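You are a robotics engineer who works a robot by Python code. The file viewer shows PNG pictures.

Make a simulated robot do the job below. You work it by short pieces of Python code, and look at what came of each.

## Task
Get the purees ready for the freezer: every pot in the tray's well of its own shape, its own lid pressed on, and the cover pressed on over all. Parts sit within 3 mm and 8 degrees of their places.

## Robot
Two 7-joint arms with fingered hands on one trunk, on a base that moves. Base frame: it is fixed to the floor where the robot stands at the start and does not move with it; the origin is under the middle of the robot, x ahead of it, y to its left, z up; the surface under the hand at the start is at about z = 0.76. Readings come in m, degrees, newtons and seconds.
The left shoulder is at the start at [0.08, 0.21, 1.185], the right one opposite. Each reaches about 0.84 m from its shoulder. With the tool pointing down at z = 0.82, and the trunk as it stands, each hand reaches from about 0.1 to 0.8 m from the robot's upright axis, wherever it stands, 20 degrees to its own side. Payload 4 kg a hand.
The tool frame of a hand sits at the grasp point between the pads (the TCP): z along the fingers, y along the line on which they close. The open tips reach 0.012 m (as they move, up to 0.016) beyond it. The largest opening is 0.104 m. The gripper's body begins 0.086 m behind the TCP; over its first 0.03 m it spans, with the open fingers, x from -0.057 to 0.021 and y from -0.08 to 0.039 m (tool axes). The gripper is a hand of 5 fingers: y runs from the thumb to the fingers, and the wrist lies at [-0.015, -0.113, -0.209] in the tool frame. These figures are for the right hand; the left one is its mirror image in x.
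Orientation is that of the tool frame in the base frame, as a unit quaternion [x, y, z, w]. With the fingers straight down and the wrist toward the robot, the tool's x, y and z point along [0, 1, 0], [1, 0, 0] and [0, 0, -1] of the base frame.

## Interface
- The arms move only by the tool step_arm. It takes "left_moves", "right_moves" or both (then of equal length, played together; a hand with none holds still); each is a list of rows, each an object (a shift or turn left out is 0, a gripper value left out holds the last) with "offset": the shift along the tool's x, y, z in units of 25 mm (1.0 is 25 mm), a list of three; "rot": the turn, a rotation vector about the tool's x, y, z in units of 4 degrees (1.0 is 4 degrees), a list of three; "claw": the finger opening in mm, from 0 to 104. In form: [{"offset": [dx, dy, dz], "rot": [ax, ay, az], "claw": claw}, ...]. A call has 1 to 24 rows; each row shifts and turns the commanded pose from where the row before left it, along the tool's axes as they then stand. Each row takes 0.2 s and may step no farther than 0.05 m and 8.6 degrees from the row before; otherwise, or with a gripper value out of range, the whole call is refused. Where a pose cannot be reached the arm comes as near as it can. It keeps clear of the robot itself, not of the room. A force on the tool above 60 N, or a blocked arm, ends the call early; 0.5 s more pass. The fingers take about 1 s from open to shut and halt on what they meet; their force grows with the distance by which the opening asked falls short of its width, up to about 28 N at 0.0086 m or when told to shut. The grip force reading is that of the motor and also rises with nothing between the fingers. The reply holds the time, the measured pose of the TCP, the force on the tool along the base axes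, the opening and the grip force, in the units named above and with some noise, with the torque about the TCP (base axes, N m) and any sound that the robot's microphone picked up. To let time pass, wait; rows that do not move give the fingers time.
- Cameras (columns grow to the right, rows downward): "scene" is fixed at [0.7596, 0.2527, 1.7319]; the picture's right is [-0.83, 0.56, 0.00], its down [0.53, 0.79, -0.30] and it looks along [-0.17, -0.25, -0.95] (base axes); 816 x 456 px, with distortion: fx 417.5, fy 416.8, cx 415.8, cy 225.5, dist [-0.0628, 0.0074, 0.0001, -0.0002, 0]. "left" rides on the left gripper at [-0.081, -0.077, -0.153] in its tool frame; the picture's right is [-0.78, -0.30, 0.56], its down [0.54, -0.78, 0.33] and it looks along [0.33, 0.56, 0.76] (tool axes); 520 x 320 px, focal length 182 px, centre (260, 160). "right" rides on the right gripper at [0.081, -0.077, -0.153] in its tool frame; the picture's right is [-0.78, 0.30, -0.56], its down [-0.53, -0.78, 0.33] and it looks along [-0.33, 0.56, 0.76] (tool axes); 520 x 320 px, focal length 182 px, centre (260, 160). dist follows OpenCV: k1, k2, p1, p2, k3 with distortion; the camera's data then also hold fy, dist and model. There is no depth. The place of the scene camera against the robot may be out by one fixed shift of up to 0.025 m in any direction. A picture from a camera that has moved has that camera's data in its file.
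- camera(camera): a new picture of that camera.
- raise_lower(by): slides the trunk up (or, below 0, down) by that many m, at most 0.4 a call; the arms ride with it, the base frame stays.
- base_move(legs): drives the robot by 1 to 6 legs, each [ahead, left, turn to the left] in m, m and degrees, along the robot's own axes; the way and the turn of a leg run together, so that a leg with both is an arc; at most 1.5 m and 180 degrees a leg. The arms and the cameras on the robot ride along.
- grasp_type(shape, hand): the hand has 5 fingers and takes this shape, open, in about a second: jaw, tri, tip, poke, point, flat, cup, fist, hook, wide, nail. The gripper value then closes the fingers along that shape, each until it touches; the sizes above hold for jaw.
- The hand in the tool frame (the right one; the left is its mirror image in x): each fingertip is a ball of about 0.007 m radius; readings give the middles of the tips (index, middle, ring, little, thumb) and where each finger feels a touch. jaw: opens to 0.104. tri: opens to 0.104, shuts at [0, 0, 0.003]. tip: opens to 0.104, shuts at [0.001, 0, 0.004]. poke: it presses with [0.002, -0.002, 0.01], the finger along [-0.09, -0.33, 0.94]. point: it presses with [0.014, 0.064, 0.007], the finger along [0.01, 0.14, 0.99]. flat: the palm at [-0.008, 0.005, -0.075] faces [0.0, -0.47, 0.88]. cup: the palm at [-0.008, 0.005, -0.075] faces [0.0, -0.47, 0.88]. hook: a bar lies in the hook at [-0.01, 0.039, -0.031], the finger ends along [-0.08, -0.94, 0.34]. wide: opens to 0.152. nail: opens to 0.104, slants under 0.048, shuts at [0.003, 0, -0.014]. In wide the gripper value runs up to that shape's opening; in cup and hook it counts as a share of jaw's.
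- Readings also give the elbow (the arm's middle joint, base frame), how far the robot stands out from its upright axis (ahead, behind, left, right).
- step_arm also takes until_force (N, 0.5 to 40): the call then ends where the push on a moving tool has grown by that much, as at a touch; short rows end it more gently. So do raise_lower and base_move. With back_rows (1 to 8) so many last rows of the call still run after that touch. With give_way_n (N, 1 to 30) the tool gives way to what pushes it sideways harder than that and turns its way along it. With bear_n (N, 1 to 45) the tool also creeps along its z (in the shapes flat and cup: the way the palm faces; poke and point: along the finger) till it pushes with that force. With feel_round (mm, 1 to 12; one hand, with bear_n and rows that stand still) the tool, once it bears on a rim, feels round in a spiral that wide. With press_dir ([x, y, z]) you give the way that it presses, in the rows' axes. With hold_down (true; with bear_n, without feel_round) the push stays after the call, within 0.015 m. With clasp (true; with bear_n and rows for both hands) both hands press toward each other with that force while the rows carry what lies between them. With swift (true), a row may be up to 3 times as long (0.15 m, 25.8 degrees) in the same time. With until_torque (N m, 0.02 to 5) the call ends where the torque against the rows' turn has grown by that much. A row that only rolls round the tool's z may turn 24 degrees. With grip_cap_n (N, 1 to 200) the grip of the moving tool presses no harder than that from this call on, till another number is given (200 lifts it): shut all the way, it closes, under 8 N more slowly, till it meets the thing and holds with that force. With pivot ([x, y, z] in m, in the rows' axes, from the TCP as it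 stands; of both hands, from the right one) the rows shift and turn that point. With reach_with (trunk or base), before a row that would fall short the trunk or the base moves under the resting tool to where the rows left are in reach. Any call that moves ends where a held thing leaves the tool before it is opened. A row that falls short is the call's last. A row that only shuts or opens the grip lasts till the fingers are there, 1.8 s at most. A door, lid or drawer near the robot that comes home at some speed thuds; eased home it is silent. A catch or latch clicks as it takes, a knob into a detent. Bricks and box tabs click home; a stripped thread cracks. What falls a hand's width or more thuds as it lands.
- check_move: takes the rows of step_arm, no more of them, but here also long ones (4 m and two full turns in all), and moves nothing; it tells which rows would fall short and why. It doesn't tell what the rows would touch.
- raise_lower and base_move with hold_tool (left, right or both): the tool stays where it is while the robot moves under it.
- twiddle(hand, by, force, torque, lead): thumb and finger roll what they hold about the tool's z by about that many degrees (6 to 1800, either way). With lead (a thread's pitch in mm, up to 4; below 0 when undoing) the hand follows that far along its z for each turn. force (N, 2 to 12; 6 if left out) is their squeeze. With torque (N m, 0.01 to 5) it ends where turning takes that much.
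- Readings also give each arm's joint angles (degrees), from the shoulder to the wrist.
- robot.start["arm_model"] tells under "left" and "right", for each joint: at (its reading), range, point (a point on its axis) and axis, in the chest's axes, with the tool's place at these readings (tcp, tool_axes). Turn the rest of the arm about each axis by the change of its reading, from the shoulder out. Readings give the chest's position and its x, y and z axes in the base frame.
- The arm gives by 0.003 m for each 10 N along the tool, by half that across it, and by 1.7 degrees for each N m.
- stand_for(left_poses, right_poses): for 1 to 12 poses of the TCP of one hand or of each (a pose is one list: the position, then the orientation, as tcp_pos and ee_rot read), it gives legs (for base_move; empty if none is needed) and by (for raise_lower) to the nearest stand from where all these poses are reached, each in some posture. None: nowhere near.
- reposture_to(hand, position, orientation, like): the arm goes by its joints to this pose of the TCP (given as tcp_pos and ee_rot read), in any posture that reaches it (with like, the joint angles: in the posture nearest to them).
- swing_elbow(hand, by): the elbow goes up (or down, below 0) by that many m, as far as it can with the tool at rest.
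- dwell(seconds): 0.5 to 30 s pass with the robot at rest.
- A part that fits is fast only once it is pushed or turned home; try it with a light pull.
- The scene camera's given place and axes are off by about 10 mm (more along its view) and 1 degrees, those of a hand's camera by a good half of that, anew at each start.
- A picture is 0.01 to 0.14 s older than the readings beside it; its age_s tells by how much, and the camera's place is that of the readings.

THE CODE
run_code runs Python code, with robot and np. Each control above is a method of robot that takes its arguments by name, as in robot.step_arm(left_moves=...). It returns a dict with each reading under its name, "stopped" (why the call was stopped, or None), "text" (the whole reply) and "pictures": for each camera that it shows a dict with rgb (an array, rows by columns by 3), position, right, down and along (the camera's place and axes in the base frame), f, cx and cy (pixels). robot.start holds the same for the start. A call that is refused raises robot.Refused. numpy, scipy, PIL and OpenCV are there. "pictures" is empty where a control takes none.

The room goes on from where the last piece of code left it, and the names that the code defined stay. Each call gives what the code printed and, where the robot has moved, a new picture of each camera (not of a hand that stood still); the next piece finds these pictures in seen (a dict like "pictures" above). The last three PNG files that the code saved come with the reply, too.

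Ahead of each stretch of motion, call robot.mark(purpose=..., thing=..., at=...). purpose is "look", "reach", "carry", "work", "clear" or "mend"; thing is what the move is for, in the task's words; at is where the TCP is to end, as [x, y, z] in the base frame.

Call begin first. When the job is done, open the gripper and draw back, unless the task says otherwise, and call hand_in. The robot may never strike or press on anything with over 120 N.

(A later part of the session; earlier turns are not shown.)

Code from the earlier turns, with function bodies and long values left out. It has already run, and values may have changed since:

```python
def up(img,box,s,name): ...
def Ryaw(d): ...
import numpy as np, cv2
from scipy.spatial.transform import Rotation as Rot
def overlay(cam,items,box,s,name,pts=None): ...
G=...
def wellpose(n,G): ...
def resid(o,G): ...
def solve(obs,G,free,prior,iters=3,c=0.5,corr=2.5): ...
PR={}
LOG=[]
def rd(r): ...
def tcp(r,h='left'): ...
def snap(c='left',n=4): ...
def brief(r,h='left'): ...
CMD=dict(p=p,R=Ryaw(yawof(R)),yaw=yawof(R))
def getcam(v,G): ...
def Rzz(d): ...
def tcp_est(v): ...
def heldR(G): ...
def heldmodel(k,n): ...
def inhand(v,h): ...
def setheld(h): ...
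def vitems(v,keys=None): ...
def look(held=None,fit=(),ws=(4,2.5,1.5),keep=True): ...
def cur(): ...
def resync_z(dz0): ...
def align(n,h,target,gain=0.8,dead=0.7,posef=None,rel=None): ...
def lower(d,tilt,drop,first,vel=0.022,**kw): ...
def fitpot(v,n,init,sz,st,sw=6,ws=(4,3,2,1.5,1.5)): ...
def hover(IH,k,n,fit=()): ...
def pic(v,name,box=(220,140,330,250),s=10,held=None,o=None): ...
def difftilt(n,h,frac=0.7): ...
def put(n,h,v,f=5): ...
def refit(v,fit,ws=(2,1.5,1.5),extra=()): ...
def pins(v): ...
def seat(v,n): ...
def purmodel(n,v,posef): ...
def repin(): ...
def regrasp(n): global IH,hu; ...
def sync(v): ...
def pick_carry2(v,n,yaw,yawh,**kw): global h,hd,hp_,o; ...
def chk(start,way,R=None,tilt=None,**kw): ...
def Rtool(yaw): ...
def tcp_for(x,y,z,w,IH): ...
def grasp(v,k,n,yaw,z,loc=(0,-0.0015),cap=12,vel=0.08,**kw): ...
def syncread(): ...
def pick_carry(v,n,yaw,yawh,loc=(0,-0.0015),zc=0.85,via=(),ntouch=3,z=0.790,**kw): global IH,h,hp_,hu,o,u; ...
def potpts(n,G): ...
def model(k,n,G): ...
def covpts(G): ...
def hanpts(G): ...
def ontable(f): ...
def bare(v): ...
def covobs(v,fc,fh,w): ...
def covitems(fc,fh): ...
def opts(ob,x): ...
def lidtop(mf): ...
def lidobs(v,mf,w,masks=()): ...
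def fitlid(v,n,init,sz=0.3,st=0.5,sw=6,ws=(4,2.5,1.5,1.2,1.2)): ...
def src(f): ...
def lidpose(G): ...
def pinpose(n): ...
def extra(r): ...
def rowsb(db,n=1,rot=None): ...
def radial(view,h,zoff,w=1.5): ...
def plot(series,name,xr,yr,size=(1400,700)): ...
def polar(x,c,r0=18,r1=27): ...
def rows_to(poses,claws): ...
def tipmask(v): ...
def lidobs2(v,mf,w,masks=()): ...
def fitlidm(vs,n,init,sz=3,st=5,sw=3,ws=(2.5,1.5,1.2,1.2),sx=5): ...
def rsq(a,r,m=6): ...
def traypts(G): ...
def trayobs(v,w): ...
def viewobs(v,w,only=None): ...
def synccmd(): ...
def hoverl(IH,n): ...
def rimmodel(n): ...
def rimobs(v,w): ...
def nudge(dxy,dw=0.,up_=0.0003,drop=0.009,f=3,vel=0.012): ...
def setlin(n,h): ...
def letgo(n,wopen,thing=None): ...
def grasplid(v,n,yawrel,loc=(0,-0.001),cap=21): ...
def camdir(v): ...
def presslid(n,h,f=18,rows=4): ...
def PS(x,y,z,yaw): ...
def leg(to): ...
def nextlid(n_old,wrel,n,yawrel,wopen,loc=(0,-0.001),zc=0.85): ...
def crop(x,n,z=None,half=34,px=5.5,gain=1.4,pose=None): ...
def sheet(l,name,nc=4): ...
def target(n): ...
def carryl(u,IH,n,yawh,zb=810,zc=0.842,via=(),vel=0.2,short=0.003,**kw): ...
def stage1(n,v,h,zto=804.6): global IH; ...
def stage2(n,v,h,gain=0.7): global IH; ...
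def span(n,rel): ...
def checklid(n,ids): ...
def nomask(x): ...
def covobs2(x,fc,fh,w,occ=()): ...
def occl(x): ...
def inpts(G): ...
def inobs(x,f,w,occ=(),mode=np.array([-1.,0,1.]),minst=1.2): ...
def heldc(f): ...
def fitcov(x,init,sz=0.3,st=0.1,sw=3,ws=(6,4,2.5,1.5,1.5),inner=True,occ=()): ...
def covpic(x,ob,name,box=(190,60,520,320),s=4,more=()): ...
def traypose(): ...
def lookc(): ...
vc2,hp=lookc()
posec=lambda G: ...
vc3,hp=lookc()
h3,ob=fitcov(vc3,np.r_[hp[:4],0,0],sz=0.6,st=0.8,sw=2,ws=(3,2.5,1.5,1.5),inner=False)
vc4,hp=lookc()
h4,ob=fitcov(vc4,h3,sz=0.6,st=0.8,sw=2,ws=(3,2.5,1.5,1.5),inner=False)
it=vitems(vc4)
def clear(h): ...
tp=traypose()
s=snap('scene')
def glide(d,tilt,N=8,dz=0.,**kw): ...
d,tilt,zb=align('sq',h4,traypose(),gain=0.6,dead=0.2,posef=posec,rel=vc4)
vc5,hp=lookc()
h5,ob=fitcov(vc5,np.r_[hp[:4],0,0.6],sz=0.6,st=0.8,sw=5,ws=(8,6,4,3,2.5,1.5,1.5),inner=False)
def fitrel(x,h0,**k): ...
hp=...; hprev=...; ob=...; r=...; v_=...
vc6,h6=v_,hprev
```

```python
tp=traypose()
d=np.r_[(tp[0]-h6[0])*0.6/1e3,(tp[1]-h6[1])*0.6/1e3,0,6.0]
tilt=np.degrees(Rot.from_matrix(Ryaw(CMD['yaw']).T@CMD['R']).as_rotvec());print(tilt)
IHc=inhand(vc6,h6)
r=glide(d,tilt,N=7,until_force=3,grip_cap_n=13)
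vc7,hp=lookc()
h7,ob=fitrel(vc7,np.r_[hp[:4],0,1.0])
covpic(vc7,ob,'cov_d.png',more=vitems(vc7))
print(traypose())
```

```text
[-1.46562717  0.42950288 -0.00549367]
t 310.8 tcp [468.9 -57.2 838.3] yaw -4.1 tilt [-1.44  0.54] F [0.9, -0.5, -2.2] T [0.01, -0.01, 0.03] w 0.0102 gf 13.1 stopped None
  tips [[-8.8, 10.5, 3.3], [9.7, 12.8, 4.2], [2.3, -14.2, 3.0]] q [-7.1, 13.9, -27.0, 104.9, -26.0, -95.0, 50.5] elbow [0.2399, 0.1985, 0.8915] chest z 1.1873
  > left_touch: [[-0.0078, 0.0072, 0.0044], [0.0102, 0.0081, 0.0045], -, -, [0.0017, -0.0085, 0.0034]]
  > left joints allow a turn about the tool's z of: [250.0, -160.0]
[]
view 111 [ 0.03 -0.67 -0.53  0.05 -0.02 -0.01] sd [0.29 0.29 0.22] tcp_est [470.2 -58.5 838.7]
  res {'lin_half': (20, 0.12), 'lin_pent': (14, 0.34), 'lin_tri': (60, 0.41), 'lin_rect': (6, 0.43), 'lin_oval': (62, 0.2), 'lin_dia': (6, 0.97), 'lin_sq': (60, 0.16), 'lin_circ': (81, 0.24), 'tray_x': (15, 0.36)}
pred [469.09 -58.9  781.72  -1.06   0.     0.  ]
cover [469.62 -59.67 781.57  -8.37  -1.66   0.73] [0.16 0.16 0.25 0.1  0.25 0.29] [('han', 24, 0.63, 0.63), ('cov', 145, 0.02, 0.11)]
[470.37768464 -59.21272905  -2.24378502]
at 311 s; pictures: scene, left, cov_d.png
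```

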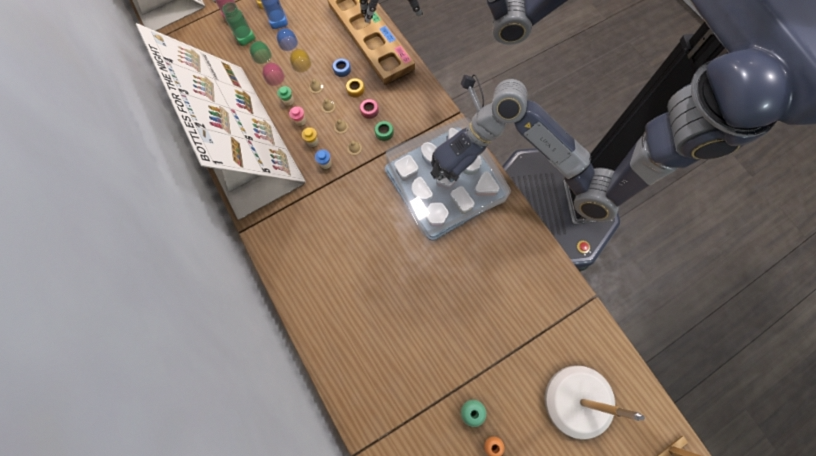

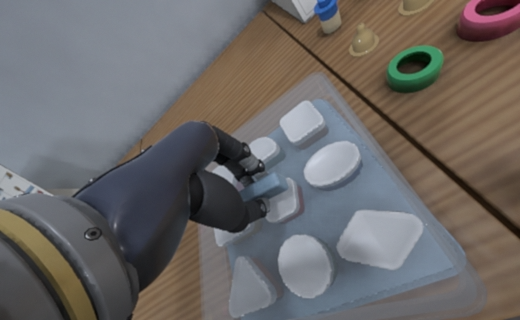

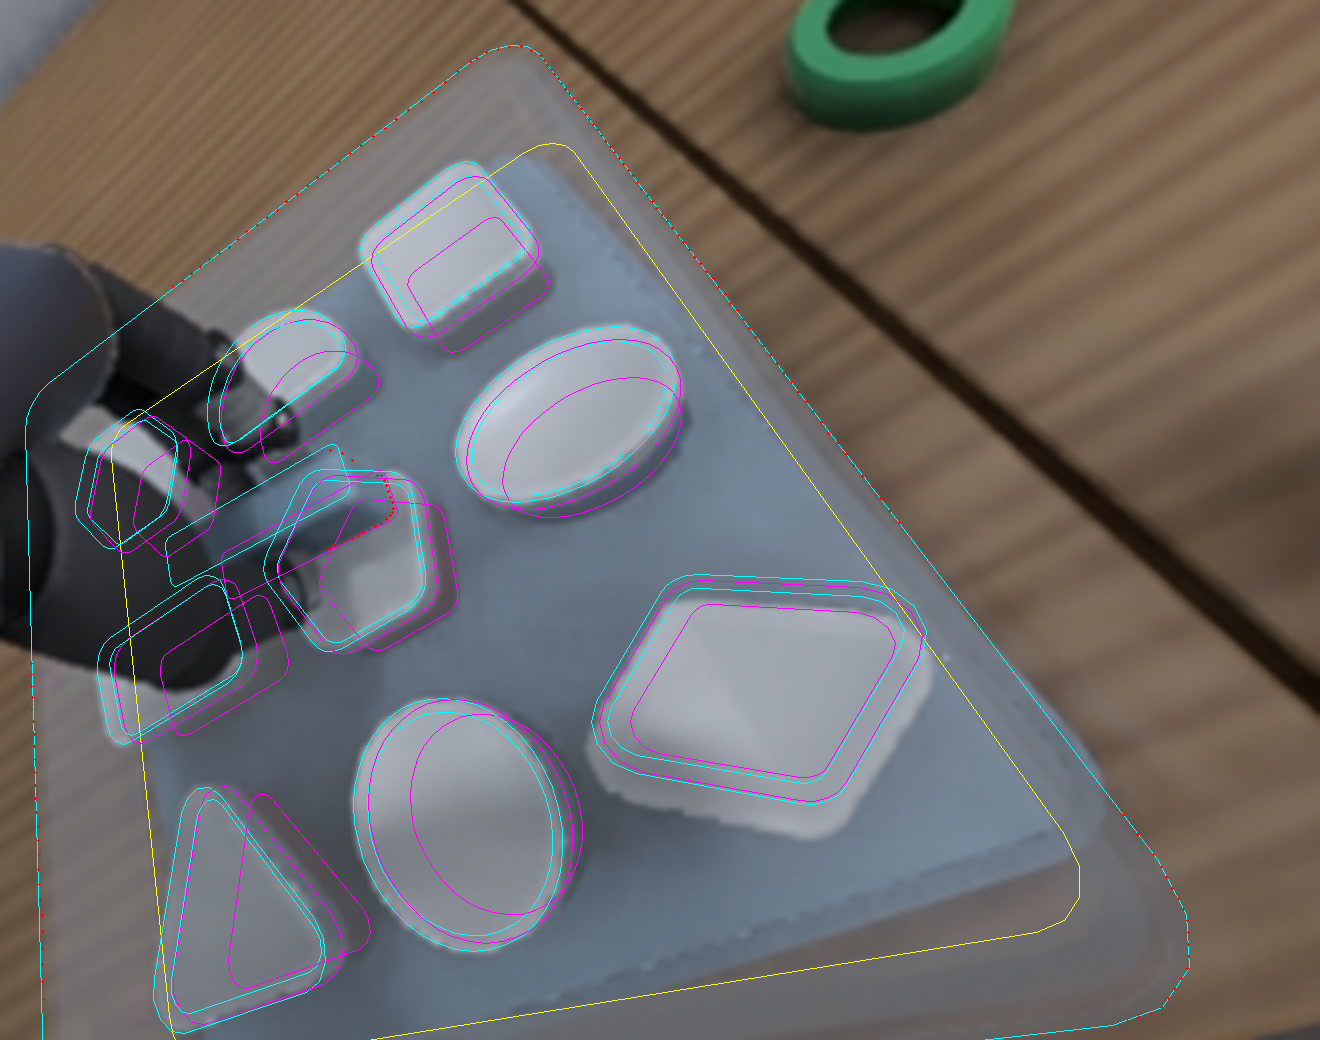

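```python
robot.mark(purpose='mend',thing='cover',at=[0.470,-0.057,0.838])
IHc=inhand(vc7,h7)
d=np.r_[0.0006,0.0002,0,8.5]
r=glide(d,tilt,N=6,until_force=4)
vc8,hp=lookc()
h8,ob=fitrel(vc8,np.r_[hp[:3],-2.5,-1,0.7])
covpic(vc8,ob,'cov_e.png',more=vitems(vc8))
print(traypose())
```

```text
t 312.5 tcp [471.3 -57.7 839.3] yaw 4.5 tilt [-1.64  0.42] F [0.6, -0.1, -1.5] T [-0.03, -0.01, 0.01] w 0.0109 gf 13.6 stopped None
  tips [[-8.8, 10.5, 3.3], [9.7, 12.8, 4.2], [2.3, -14.2, 3.0]] q [-9.7, 16.5, -26.9, 101.9, -28.8, -100.0, 59.2] elbow [0.2523, 0.1879, 0.8943] chest z 1.1873
  > left_touch: [[-0.0092, 0.0061, 0.004], [0.0097, 0.0078, 0.0036], -, -, [0.002, -0.0099, 0.0037]]
  > left joints allow a turn about the tool's z of: [260.0, -30.0]
[]
view 112 [ 0.64 -0.74 -0.63 -0.14 -0.08 -0.09] sd [0.28 0.28 0.18] tcp_est [472.3 -58.4 838.5]
  res {'lin_half': (25, 0.26), 'lin_pent': (13, 0.87), 'lin_tri': (56, 0.59), 'lin_oval': (67, 0.4), 'lin_dia': (153, 1.03), 'lin_sq': (62, 0.1), 'lin_circ': (75, 0.27)}
pred [472.03 -59.55 781.36   0.3    0.     0.  ]
cover [471.7  -59.63 781.39  -2.39  -1.57   0.71] [0.27 0.15 0.29 0.09 0.27 0.28] [('han', 22, 0.53, 0.53), ('cov', 157, 0.01, 0.13)]
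[470.37768464 -59.21272905  -2.24378502]
at 313 s; pictures: scene, left, cov_e.png
```

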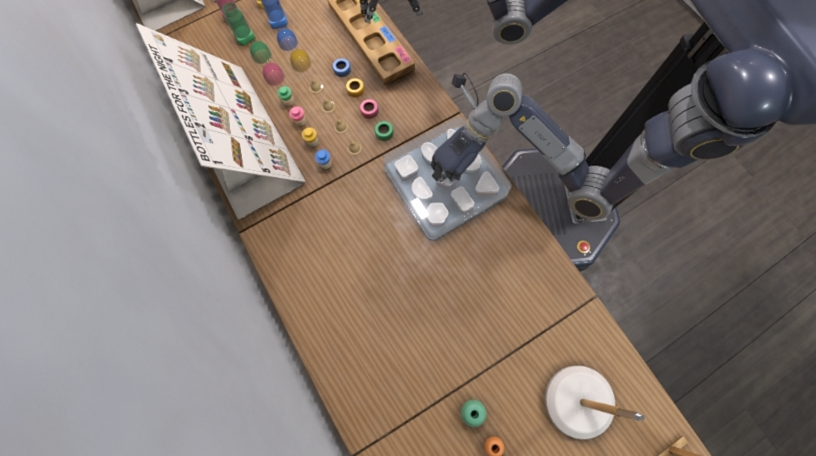

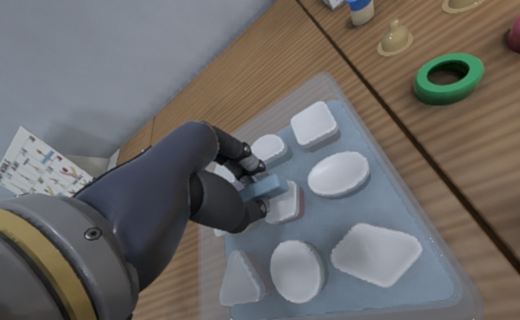

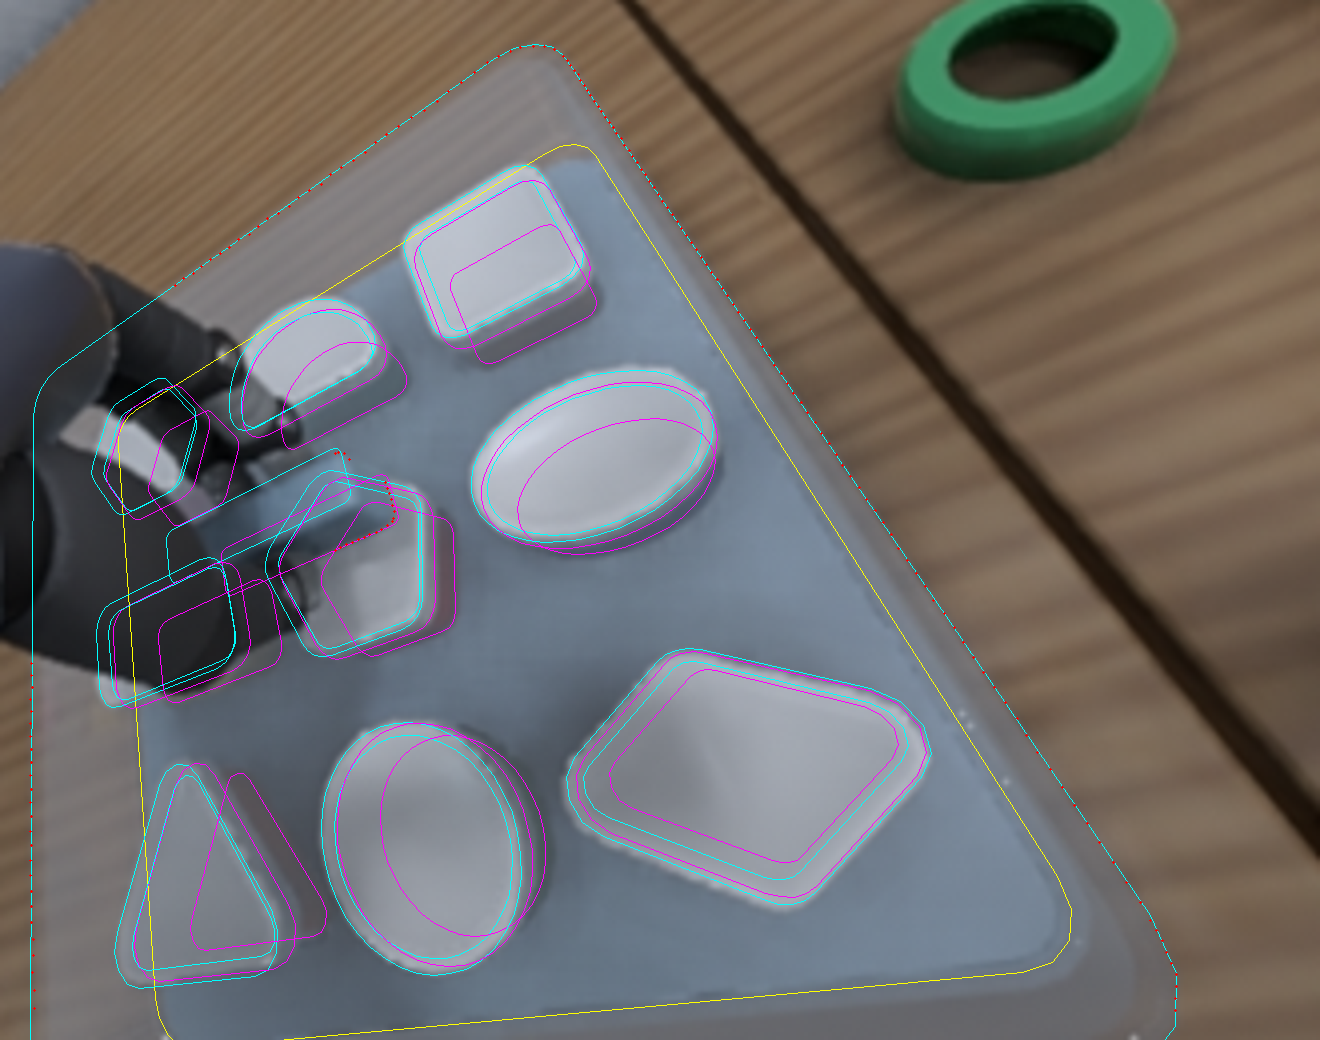

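```python
print([(k,round(float(G[k]),2)) for k in G if 'dia' in k])
print([k for k in vc8.keys()])
print(type(vc8.get('obs')), [ (o['key'],len(o['q'])) for o in vc8.get('obs',[])])
import types
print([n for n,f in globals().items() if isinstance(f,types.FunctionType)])
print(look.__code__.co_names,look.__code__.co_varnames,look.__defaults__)
```

```text
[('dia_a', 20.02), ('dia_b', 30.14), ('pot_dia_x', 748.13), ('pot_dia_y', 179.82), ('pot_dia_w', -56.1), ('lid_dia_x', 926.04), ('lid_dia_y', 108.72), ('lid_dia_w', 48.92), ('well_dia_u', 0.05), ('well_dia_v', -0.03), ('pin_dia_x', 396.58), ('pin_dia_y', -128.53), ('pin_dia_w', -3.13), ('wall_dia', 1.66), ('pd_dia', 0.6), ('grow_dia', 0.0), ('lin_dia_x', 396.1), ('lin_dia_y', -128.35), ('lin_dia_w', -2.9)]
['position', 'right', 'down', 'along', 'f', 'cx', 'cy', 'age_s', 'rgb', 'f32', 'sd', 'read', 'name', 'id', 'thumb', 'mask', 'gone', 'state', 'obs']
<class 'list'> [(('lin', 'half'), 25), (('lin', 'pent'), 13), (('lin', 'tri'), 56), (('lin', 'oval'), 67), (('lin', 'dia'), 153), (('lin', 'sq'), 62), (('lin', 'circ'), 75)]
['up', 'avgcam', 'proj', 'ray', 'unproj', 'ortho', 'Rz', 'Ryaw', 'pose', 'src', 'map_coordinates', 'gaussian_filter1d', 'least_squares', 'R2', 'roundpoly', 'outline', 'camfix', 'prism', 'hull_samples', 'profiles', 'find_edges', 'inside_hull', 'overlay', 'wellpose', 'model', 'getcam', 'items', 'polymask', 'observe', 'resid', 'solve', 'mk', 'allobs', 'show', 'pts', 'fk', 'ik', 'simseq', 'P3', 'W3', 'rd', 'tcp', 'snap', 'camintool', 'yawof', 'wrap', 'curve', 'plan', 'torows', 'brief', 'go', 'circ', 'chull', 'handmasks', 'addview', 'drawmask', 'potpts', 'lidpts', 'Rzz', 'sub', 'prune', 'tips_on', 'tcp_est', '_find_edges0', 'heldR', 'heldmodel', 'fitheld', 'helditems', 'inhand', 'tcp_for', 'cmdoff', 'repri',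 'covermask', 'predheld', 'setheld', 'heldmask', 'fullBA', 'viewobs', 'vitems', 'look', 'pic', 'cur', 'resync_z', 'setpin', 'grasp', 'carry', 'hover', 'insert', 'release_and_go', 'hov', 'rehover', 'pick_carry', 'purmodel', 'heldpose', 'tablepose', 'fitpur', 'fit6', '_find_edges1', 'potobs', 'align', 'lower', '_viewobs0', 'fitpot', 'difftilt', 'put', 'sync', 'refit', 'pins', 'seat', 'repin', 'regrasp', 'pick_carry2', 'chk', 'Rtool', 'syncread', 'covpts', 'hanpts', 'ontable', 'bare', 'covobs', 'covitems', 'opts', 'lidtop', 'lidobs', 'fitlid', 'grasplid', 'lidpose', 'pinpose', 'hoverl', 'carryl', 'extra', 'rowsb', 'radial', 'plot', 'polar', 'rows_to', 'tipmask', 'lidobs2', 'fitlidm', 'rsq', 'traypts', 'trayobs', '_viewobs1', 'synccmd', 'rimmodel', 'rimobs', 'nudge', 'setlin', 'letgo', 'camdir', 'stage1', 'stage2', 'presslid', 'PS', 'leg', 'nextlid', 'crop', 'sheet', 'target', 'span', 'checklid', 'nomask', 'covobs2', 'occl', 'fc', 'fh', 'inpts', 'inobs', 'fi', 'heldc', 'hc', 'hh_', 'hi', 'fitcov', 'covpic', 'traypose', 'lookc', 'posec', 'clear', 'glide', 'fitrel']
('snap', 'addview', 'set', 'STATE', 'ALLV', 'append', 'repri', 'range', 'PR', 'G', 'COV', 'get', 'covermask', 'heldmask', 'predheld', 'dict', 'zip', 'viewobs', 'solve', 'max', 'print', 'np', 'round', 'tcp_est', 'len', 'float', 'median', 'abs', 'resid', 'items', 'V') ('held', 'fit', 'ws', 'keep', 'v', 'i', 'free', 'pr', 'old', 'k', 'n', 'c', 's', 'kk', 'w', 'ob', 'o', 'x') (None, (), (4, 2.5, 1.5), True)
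at 313 s; pictures: none, as the robot has not moved
```

```python
def refitview(v,skip=('dia',)):
    pr={f"v{v['id']}_{i}":PR[f"v{v['id']}_{i}"] for i in range(6)}
    for w in (2.5,1.5,1.5):
        ob=[o for o in viewobs(v,w) if o['key'][1] not in skip]
        s=solve(ob,G,list(pr),pr,c=0.5)
    print('view',np.round([G[k] for k in pr],2),np.round(list(s.values()),2),'tcp',np.round(tcp_est(v)[0]*1e3,1),[(o['key'][1],len(o['q']),round(float(np.median(np.abs(resid(o,G)))),2)) for o in ob])
refitview(vc8)
for x in (vc2,vc3,vc8):
    hd,ob=fitlidm([x],'dia',[G['lin_dia_x'],G['lin_dia_y'],G['zt']+G['zl'],G['lin_dia_w'],0,0],sz=2,st=4,sw=3)
print('well',wellpose('dia',G),G['zt']+G['zl'])
overlay(getcam(vc8,G),[(heldmodel('lid','dia')(G)[:len(heldmodel('lid','dia')(G))//2],(0,255,255))],(310,200,450,300),8,'dia_chk.png',np.vstack([o['q'] for o in ob]))
h8,ob=fitrel(vc8,h8)
print(traypose())
```

```text
view [ 0.2   0.08 -1.29 -0.03 -0.01 -0.03] [0.29 0.29 0.22 0.07 0.07 0.05] tcp [471.6 -58.2 838.9] [('half', 25, 0.15), ('pent', 13, 0.34), ('tri', 61, 0.39), ('oval', 67, 0.23), ('sq', 62, 0.1), ('circ', 75, 0.26)]
lid [ 396.1 -128.4  796.6   -3.     1.3   -0.5] [0.15 0.09 0.51 0.27 2.7  3.37] [(195, 0.02, 0.17)]
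lid [ 396.1 -128.4  797.4   -2.5    2.8    0.5] [0.12 0.07 0.41 0.25 1.78 2.72] [(228, 0.01, 0.17)]
lid [ 394.8 -126.9  797.8   -3.4    1.1   -3. ] [0.09 0.07 0.48 0.24 1.9  2.18] [(237, -0.0, 0.18)]
well (np.float64(395.8267436305833), np.float64(-128.3943216566677), np.float64(-2.243785022388107)) 797.850191459955
cover [471.13 -59.51 781.7   -2.52  -1.66   0.69] [0.27 0.15 0.29 0.09 0.27 0.28] [('han', 22, 0.53, 0.53), ('cov', 157, -0.01, 0.13)]
[470.37768464 -59.21272905  -2.24378502]
at 313 s; pictures: dia_chk.png
```

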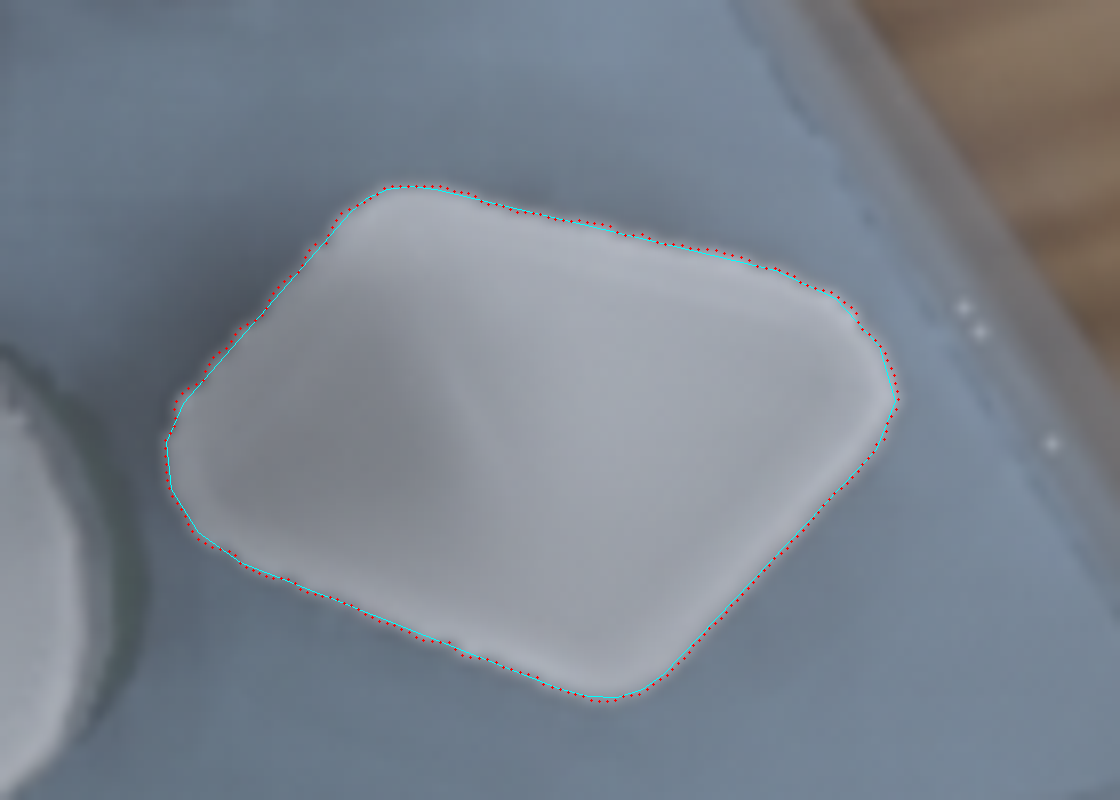

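```python
print({k:round(float(G[k]),2) for k in G if k in('clr','wc','gap','wgap','well_c','wclr','hw','ht','hp','hl','zl','zp','tr_a','tr_r','tr_la','tr_lr','tr_lh')})
G['lin_dia_x'],G['lin_dia_y'],G['lin_dia_w']=394.8,-126.9,-3.4
IHc=inhand(vc8,h8)
robot.mark(purpose='carry',thing='cover',at=[0.470,-0.057,0.828])
tilt=np.degrees(Rot.from_matrix(Ryaw(CMD['yaw']).T@CMD['R']).as_rotvec())+[0.5,0,0]
dz=lower(np.r_[0.0018,0.0024,0,0.25],tilt,0.0042,0.0005,vel=0.01,until_force=3);print('dropped',dz);print(extra(LOG[-1]))
vc9,hp=lookc()
h9,ob=fitrel(vc9,np.r_[hp[:4],-1.6,1.2])
covpic(vc9,ob,'cov_f.png',more=vitems(vc9))
def corners(h):
    setheld(h);R=heldR(G);return {(sx,sy):round(float((R@np.array([sx*110,sy*110,0]))[2]+h[2]),1) for sx in(1,-1) for sy in(1,-1)}
print(traypose(),corners(h9))
```

```text
{'hp': 35.77, 'hl': 8.0, 'ht': 14.6, 'zl': 36.65, 'tr_a': 112.83, 'tr_r': 13.08, 'tr_la': 116.45, 'tr_lr': 16.24, 'tr_lh': 9.47}
t 314.0 tcp [472.6 -55.1 835.9] yaw 4.6 tilt [-0.91  0.53] F [0.0, 0.4, -0.2] T [0.04, 0.0, -0.03] w 0.011 gf 13.2 stopped stopped in row 3 (left hand): the force on the tool changed by as much as was asked; the commanded pose now lies on the row's line, as far along as the tool got
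  tips [[-8.8, 10.5, 3.3], [9.7, 12.8, 4.2], [1.2, -14.3, 3.4]] q [-9.5, 16.5, -26.5, 101.4, -28.3, -99.7, 59.1] elbow [0.2523, 0.1879, 0.8943] chest z 1.1873
  > left_touch: [[-0.009, 0.0062, 0.004], [0.0098, 0.0082, 0.0044], -, -, [0.0014, -0.0104, 0.0045]]
  > left joints allow a turn about the tool's z of: [260.0, -30.0]
  > stopped in row 3 (left hand): the force on the tool changed by as much as was asked; the commanded pose now lies on the row's line, as far along as the tool got
dropped 3.4000000000000696
["stopped in row 3 (left hand): the force on the tool changed by as much as was asked; the commanded pose now lies on the row's line, as far along as the tool got"]
view 113 [ 1.2  -0.74 -0.17  0.01  0.01 -0.08] sd [0.26 0.23 0.16] tcp_est [473.5 -56.9 835.4]
  res {'lin_half': (25, 0.19), 'lin_pent': (12, 0.32), 'lin_tri': (63, 0.37), 'lin_oval': (71, 0.2), 'lin_dia': (162, 0.21), 'lin_sq': (64, 0.11), 'lin_circ': (79, 0.28), 'tray_x': (6, 1.67)}
pred [472.42 -58.22 778.21  -2.26   0.     0.  ]
cover [472.65 -57.94 778.36  -0.52  -1.03   1.24] [0.19 0.15 0.25 0.11 0.25 0.27] [('han', 23, 0.36, 0.36), ('cov', 140, -0.0, 0.13)]
[470.37768464 -59.21272905  -2.24378502] {(1, 1): 774.0, (1, -1): 778.0, (-1, 1): 778.7, (-1, -1): 782.7}
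at 314 s; pictures: scene, left, cov_f.png
```

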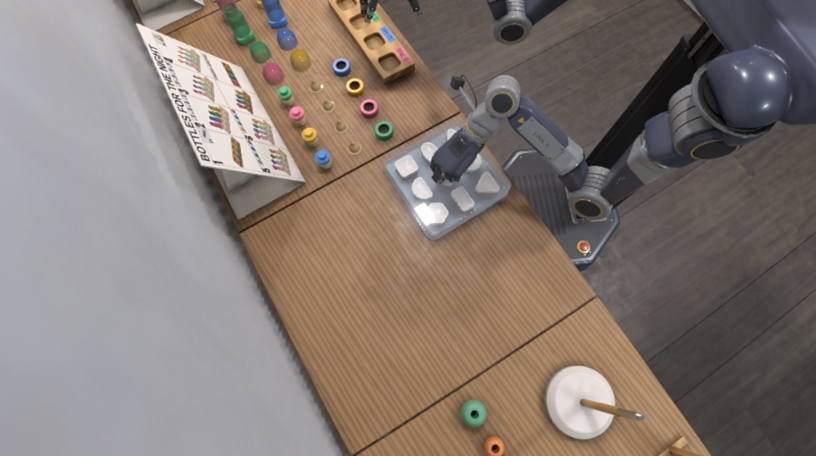

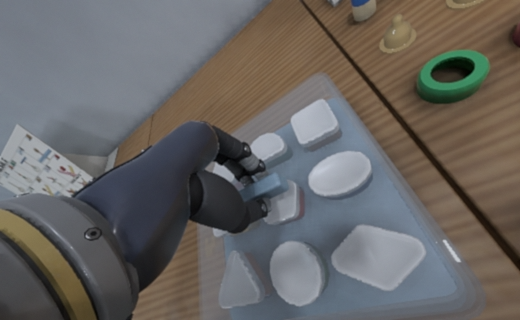

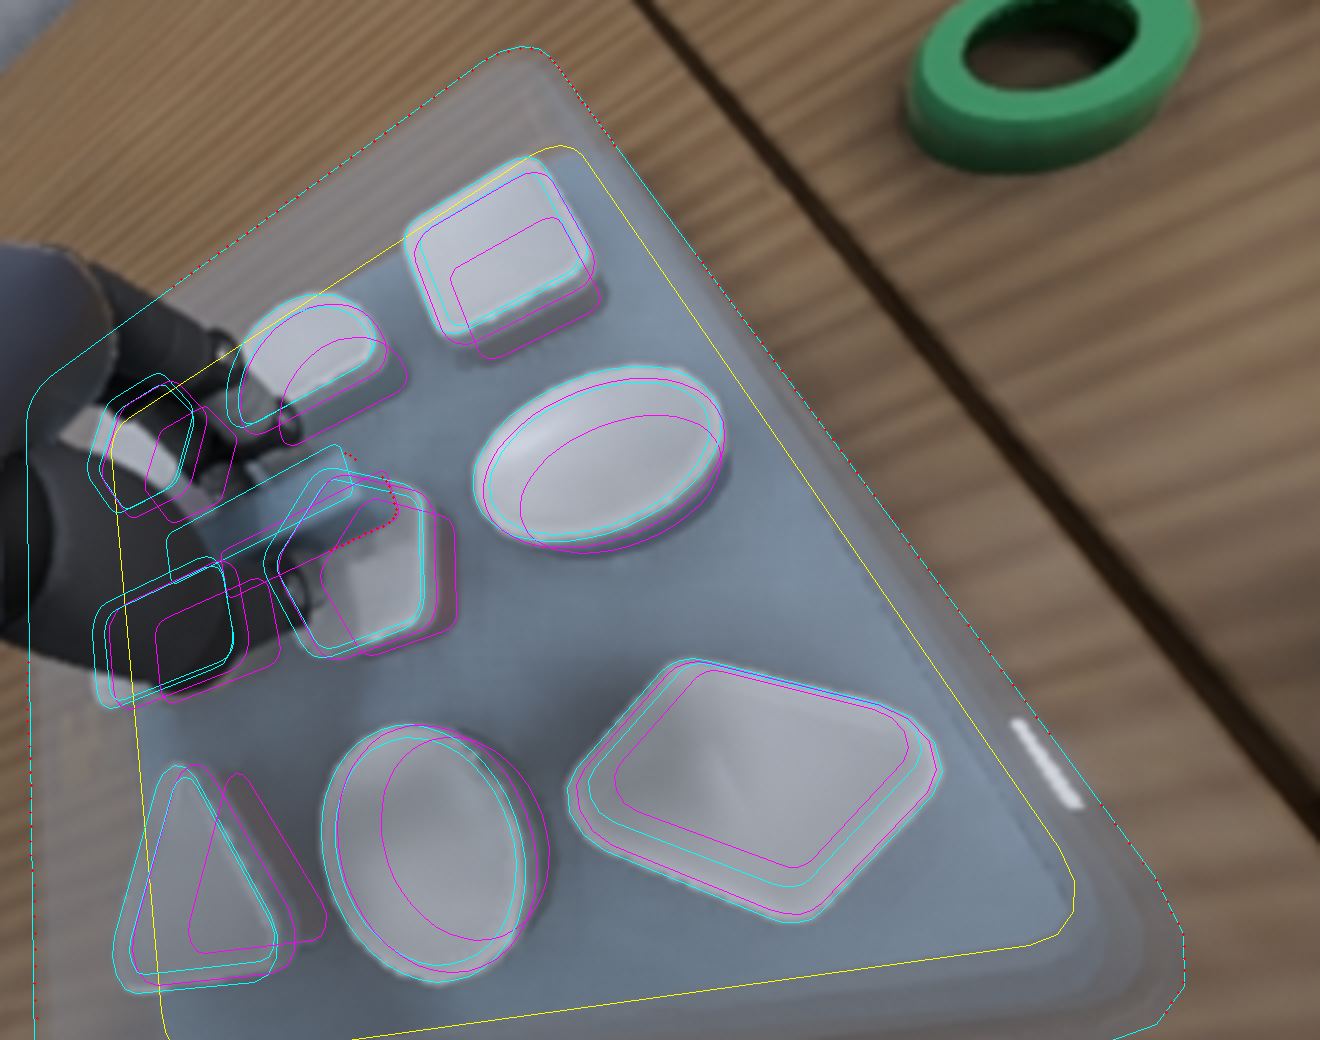

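```python
r=rd(robot.dwell(seconds=0.6));brief(r);print(r['text'])
vc10,hp=lookc()
h10,ob=fitrel(vc10,h9);print(corners(h10))
up(vc10['rgb'],(190,60,520,320),4,'raw10.png')
sc=snap('scene');up(sc['rgb'],(375,105,525,250),8,'raw10s.png')
```

```text
t 314.6 tcp [472.6 -55.  836. ] yaw 4.6 tilt [-0.91  0.53] F [-0.1, 0.8, -0.6] T [0.0, 0.0, -0.01] w 0.0108 gf 13.0 stopped None
  tips [[-8.8, 10.5, 3.3], [9.7, 12.8, 4.2], [1.2, -14.3, 3.4]] q [-9.4, 16.5, -26.5, 101.4, -28.3, -99.7, 59.1] elbow [0.2523, 0.1879, 0.8943] chest z 1.1873
  > left_mean force: [0.22, 0.5, -1.16]
  > left_touch: [[-0.0098, 0.0054, 0.004], [0.0096, 0.008, 0.0043], -, -, [0.0005, -0.0098, 0.0032]]
t: 314.6
left_tcp_pos: [0.4726, -0.055, 0.836]
left_ee_rot: [0.678, 0.735, 0.009, 0.002]
left_force: [-0.1, 0.8, -0.6]
left_mean force: [0.22, 0.5, -1.16]
left_torque: [0.0, 0.0, -0.01]
left_gripper_width: 0.0108
left_gripper_force: 13.0
left_shape: tri
left_fingertips: [[-0.0088, 0.0105, 0.0033], [0.0097, 0.0128, 0.0042], [0.0249, -0.0045, -0.0653], [0.0372, -0.0051, -0.0716], [0.0012, -0.0143, 0.0034]]
left_touch: [[-0.0098, 0.0054, 0.004], [0.0096, 0.008, 0.0043], -, -, [0.0005, -0.0098, 0.0032]]
left_joint angles: [-9.4, 16.5, -26.5, 101.4, -28.3, -99.7, 59.1]
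left_elbow: [0.2523, 0.1879, 0.8943]
right_tcp_pos: [0.3978, -0.396, 0.9877]
right_ee_rot: [0.856, 0.517, 0.0, -0.001]
right_force: [-0.1, -0.3, 0.4]
right_mean force: [-0.19, 0.09, -0.16]
right_torque: [-0.05, 0.02, 0.0]
right_gripper_width: 0.1036
right_gripper_force: 0.0
right_shape: jaw
right_fingertips: [[0.0066, 0.058, 0.0023], [-0.0103, 0.0594, 0.0036], [-0.0285, 0.0586, 0.0002], [-0.0432, 0.0571, -0.0188], [-0.0007, -0.0599, 0.0021]]
right_joint angles: [8.2, 42.3, -1.0, 99.6, 5.2, -104.9, -4.2]
right_elbow: [0.1455, -0.2604, 0.9514]
trunk travel left (down, up): [-0.561, 0.279]
robot x, y, heading: [0.0239, 0.0709, -27.4]
stands out: [0.626, 0.27, 0.284, 0.304]
chest position: [0.0254, 0.0729, 1.1873]
chest axes: [[0.8856, -0.4645, -0.0025], [0.4645, 0.8856, 0.0003], [0.0021, -0.0014, 1.0]]
view 114 [ 1.2  -0.74 -0.15  0.    0.01 -0.08] sd [0.26 0.23 0.16] tcp_est [473.5 -56.9 835.5]
  res {'lin_half': (25, 0.16), 'lin_pent': (13, 0.36), 'lin_tri': (63, 0.34), 'lin_oval': (71, 0.21), 'lin_dia': (162, 0.21), 'lin_sq': (64, 0.13), 'lin_circ': (79, 0.29), 'tray_x': (6, 1.79)}
pred [472.42 -58.18 778.31  -2.3    0.     0.  ]
cover [472.61 -58.03 778.37  -0.51  -0.99   1.12] [0.18 0.15 0.24 0.1  0.25 0.27] [('han', 27, 0.41, 0.41), ('cov', 143, -0.01, 0.13)]
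{(1, 1): 774.3, (1, -1): 778.1, (-1, 1): 778.6, (-1, -1): 782.4}
at 315 s; pictures: scene, raw10.png, raw10s.png
```

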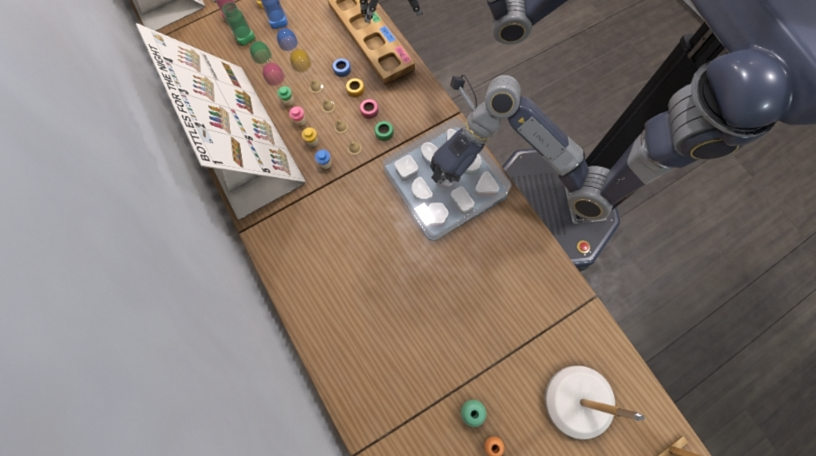

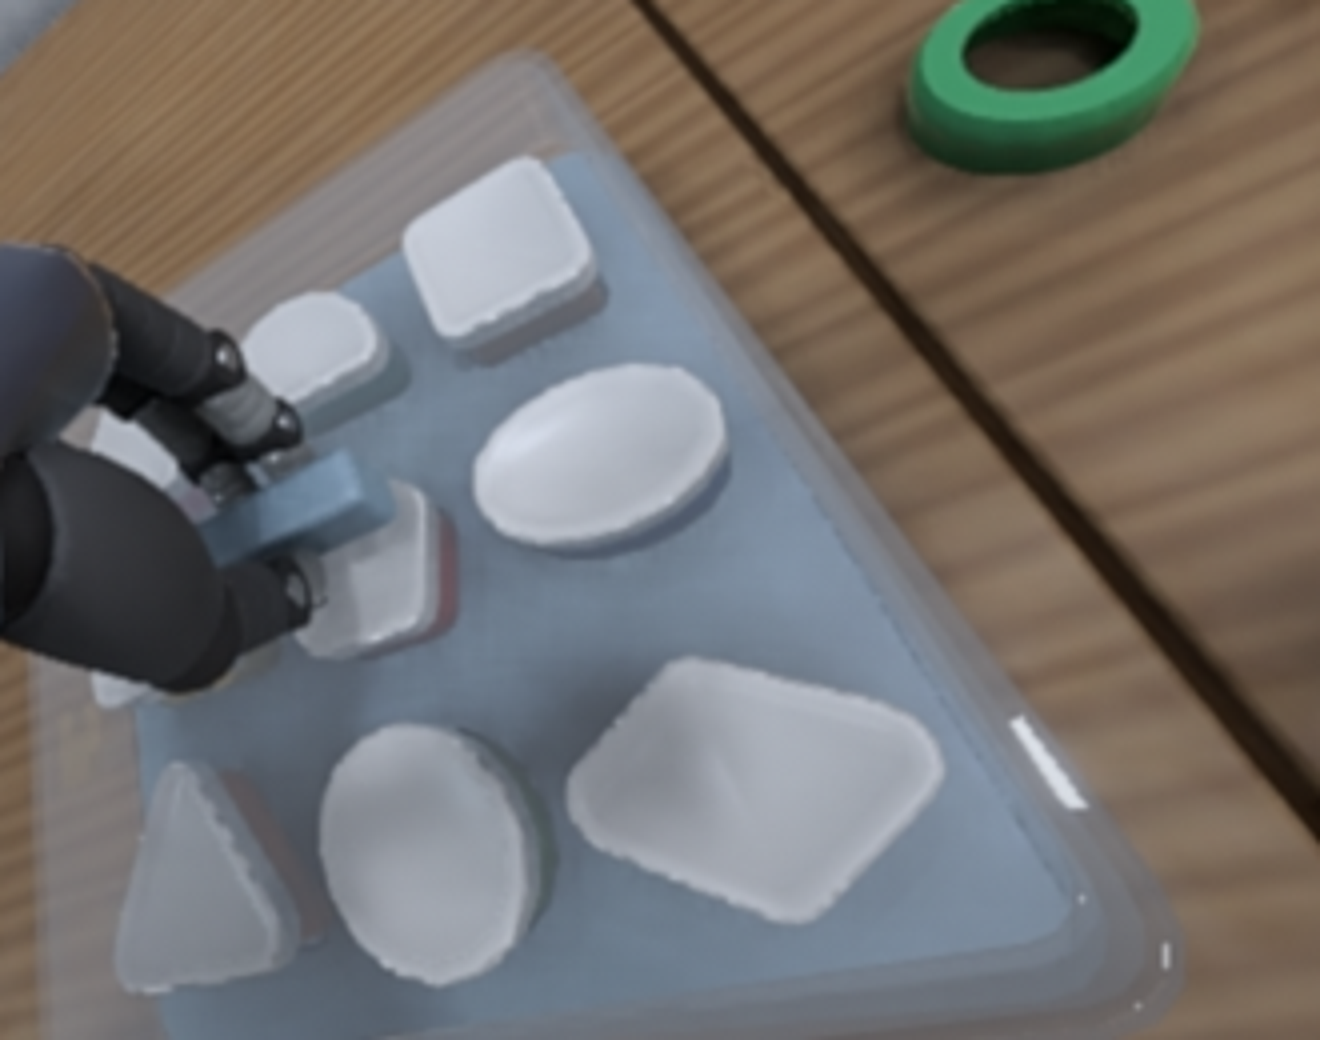

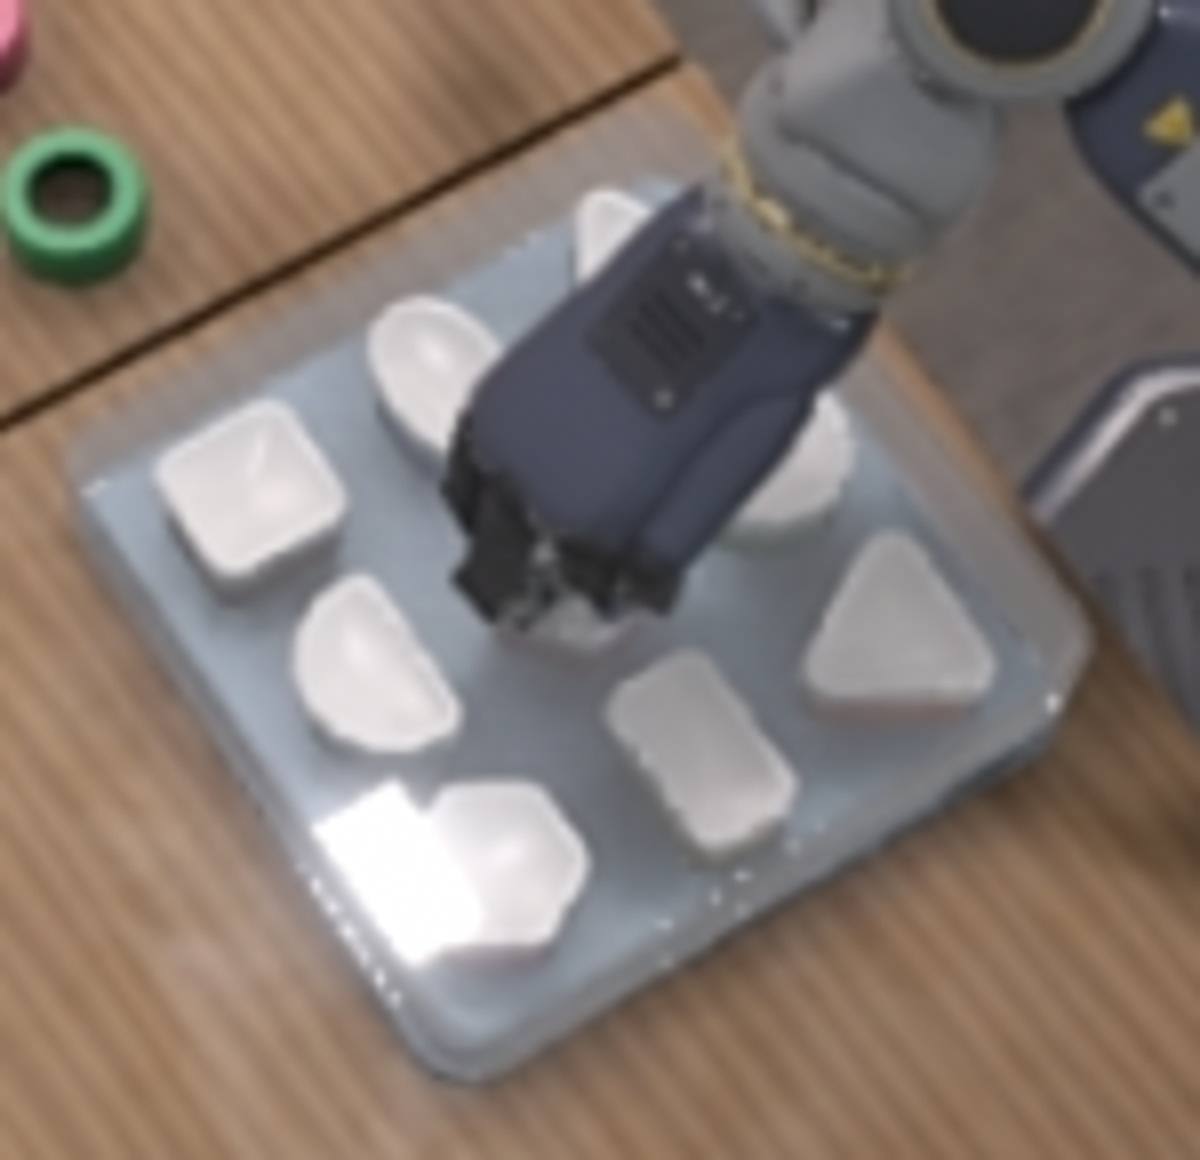

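```python
synccmd()
IHc=inhand(vc10,h10)
s=cur();z0=tcp(LOG[-1])[0][2];dz0=z0-s[2];print('dz0',dz0)
p0,R0=CMD['p'].copy(),CMD['R'].copy()
P=[(p0+[0.0002,0.0003,0.0013],R0),(p0+[0.0009,0.0014,0.0018],Rzz(-0.8)@R0),(p0+[0.0017,0.0026,0.0012],Rzz(-1.6)@R0)]
P+=[(p0+[0.0017,0.0026,z],Rzz(-1.6)@R0) for z in(-0.0002,-0.0016,-0.003)]
rows,p,R=rows_to(P,[None]*len(P))
r=rd(robot.step_arm(left_moves=rows,until_force=2.5));CMD.update(p=p,R=R,yaw=CMD['yaw']-1.6);brief(r);print(extra(r))
if r['stopped']:synccmd()
vc11,hp=lookc()
h11,ob=fitrel(vc11,np.r_[hp[:4],-1.,1.1]);print(traypose(),corners(h11))
covpic(vc11,ob,'cov_g.png',more=vitems(vc11))
```

```text
cmd [473.3 -55.4 834.9] was [473.8 -54.5 835.5]
dz0 0.0010899267747144226
t 316.3 tcp [474.3 -53.7 835.6] yaw 3.2 tilt [0.01 0.2 ] F [0.8, 0.7, -1.0] T [0.02, -0.01, -0.03] w 0.0106 gf 13.3 stopped stopped in row 6 (left hand): the force on the tool changed by as much as was asked; the commanded pose now lies on the row's line, as far along as the tool got
  tips [[-8.8, 10.5, 3.3], [10.6, 12.0, 4.0], [-0.4, -14.0, 3.2]] q [-8.6, 15.7, -26.2, 102.4, -27.9, -98.8, 57.0] elbow [0.2475, 0.1909, 0.8932] chest z 1.1873
  > left_touch: [[-0.009, 0.0066, 0.0034], [0.0097, 0.0073, 0.0036], -, -, [0.0004, -0.0091, 0.0034]]
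  > left joints allow a turn about the tool's z of: [250.0, -30.0]
  > stopped in row 6 (left hand): the force on the tool changed by as much as was asked; the commanded pose now lies on the row's line, as far along as the tool got
["stopped in row 6 (left hand): the force on the tool changed by as much as was asked; the commanded pose now lies on the row's line, as far along as the tool got"]
cmd [474.9 -53.1 835.6] was [475.  -52.8 831.9]
view 115 [ 0.24 -0.64 -0.77 -0.1  -0.06 -0.04] sd [0.26 0.23 0.15] tcp_est [474.4 -53.4 835.9]
  res {'lin_half': (26, 0.2), 'lin_pent': (20, 0.45), 'lin_tri': (68, 0.54), 'lin_oval': (69, 0.16), 'lin_dia': (165, 0.23), 'lin_sq': (63, 0.11), 'lin_circ': (81, 0.26), 'tray_x': (24, 0.82)}
pred [473.53 -54.41 778.76  -1.86   0.     0.  ]
cover [473.66 -54.63 778.77   0.71  -0.82   1.04] [0.17 0.16 0.24 0.11 0.24 0.28] [('han', 24, 0.32, 0.32), ('cov', 130, -0.02, 0.16)]
[470.37768464 -59.21272905  -2.24378502] {(1, 1): 775.2, (1, -1): 778.4, (-1, 1): 779.2, (-1, -1): 782.3}
at 316 s; pictures: scene, left, cov_g.png
```

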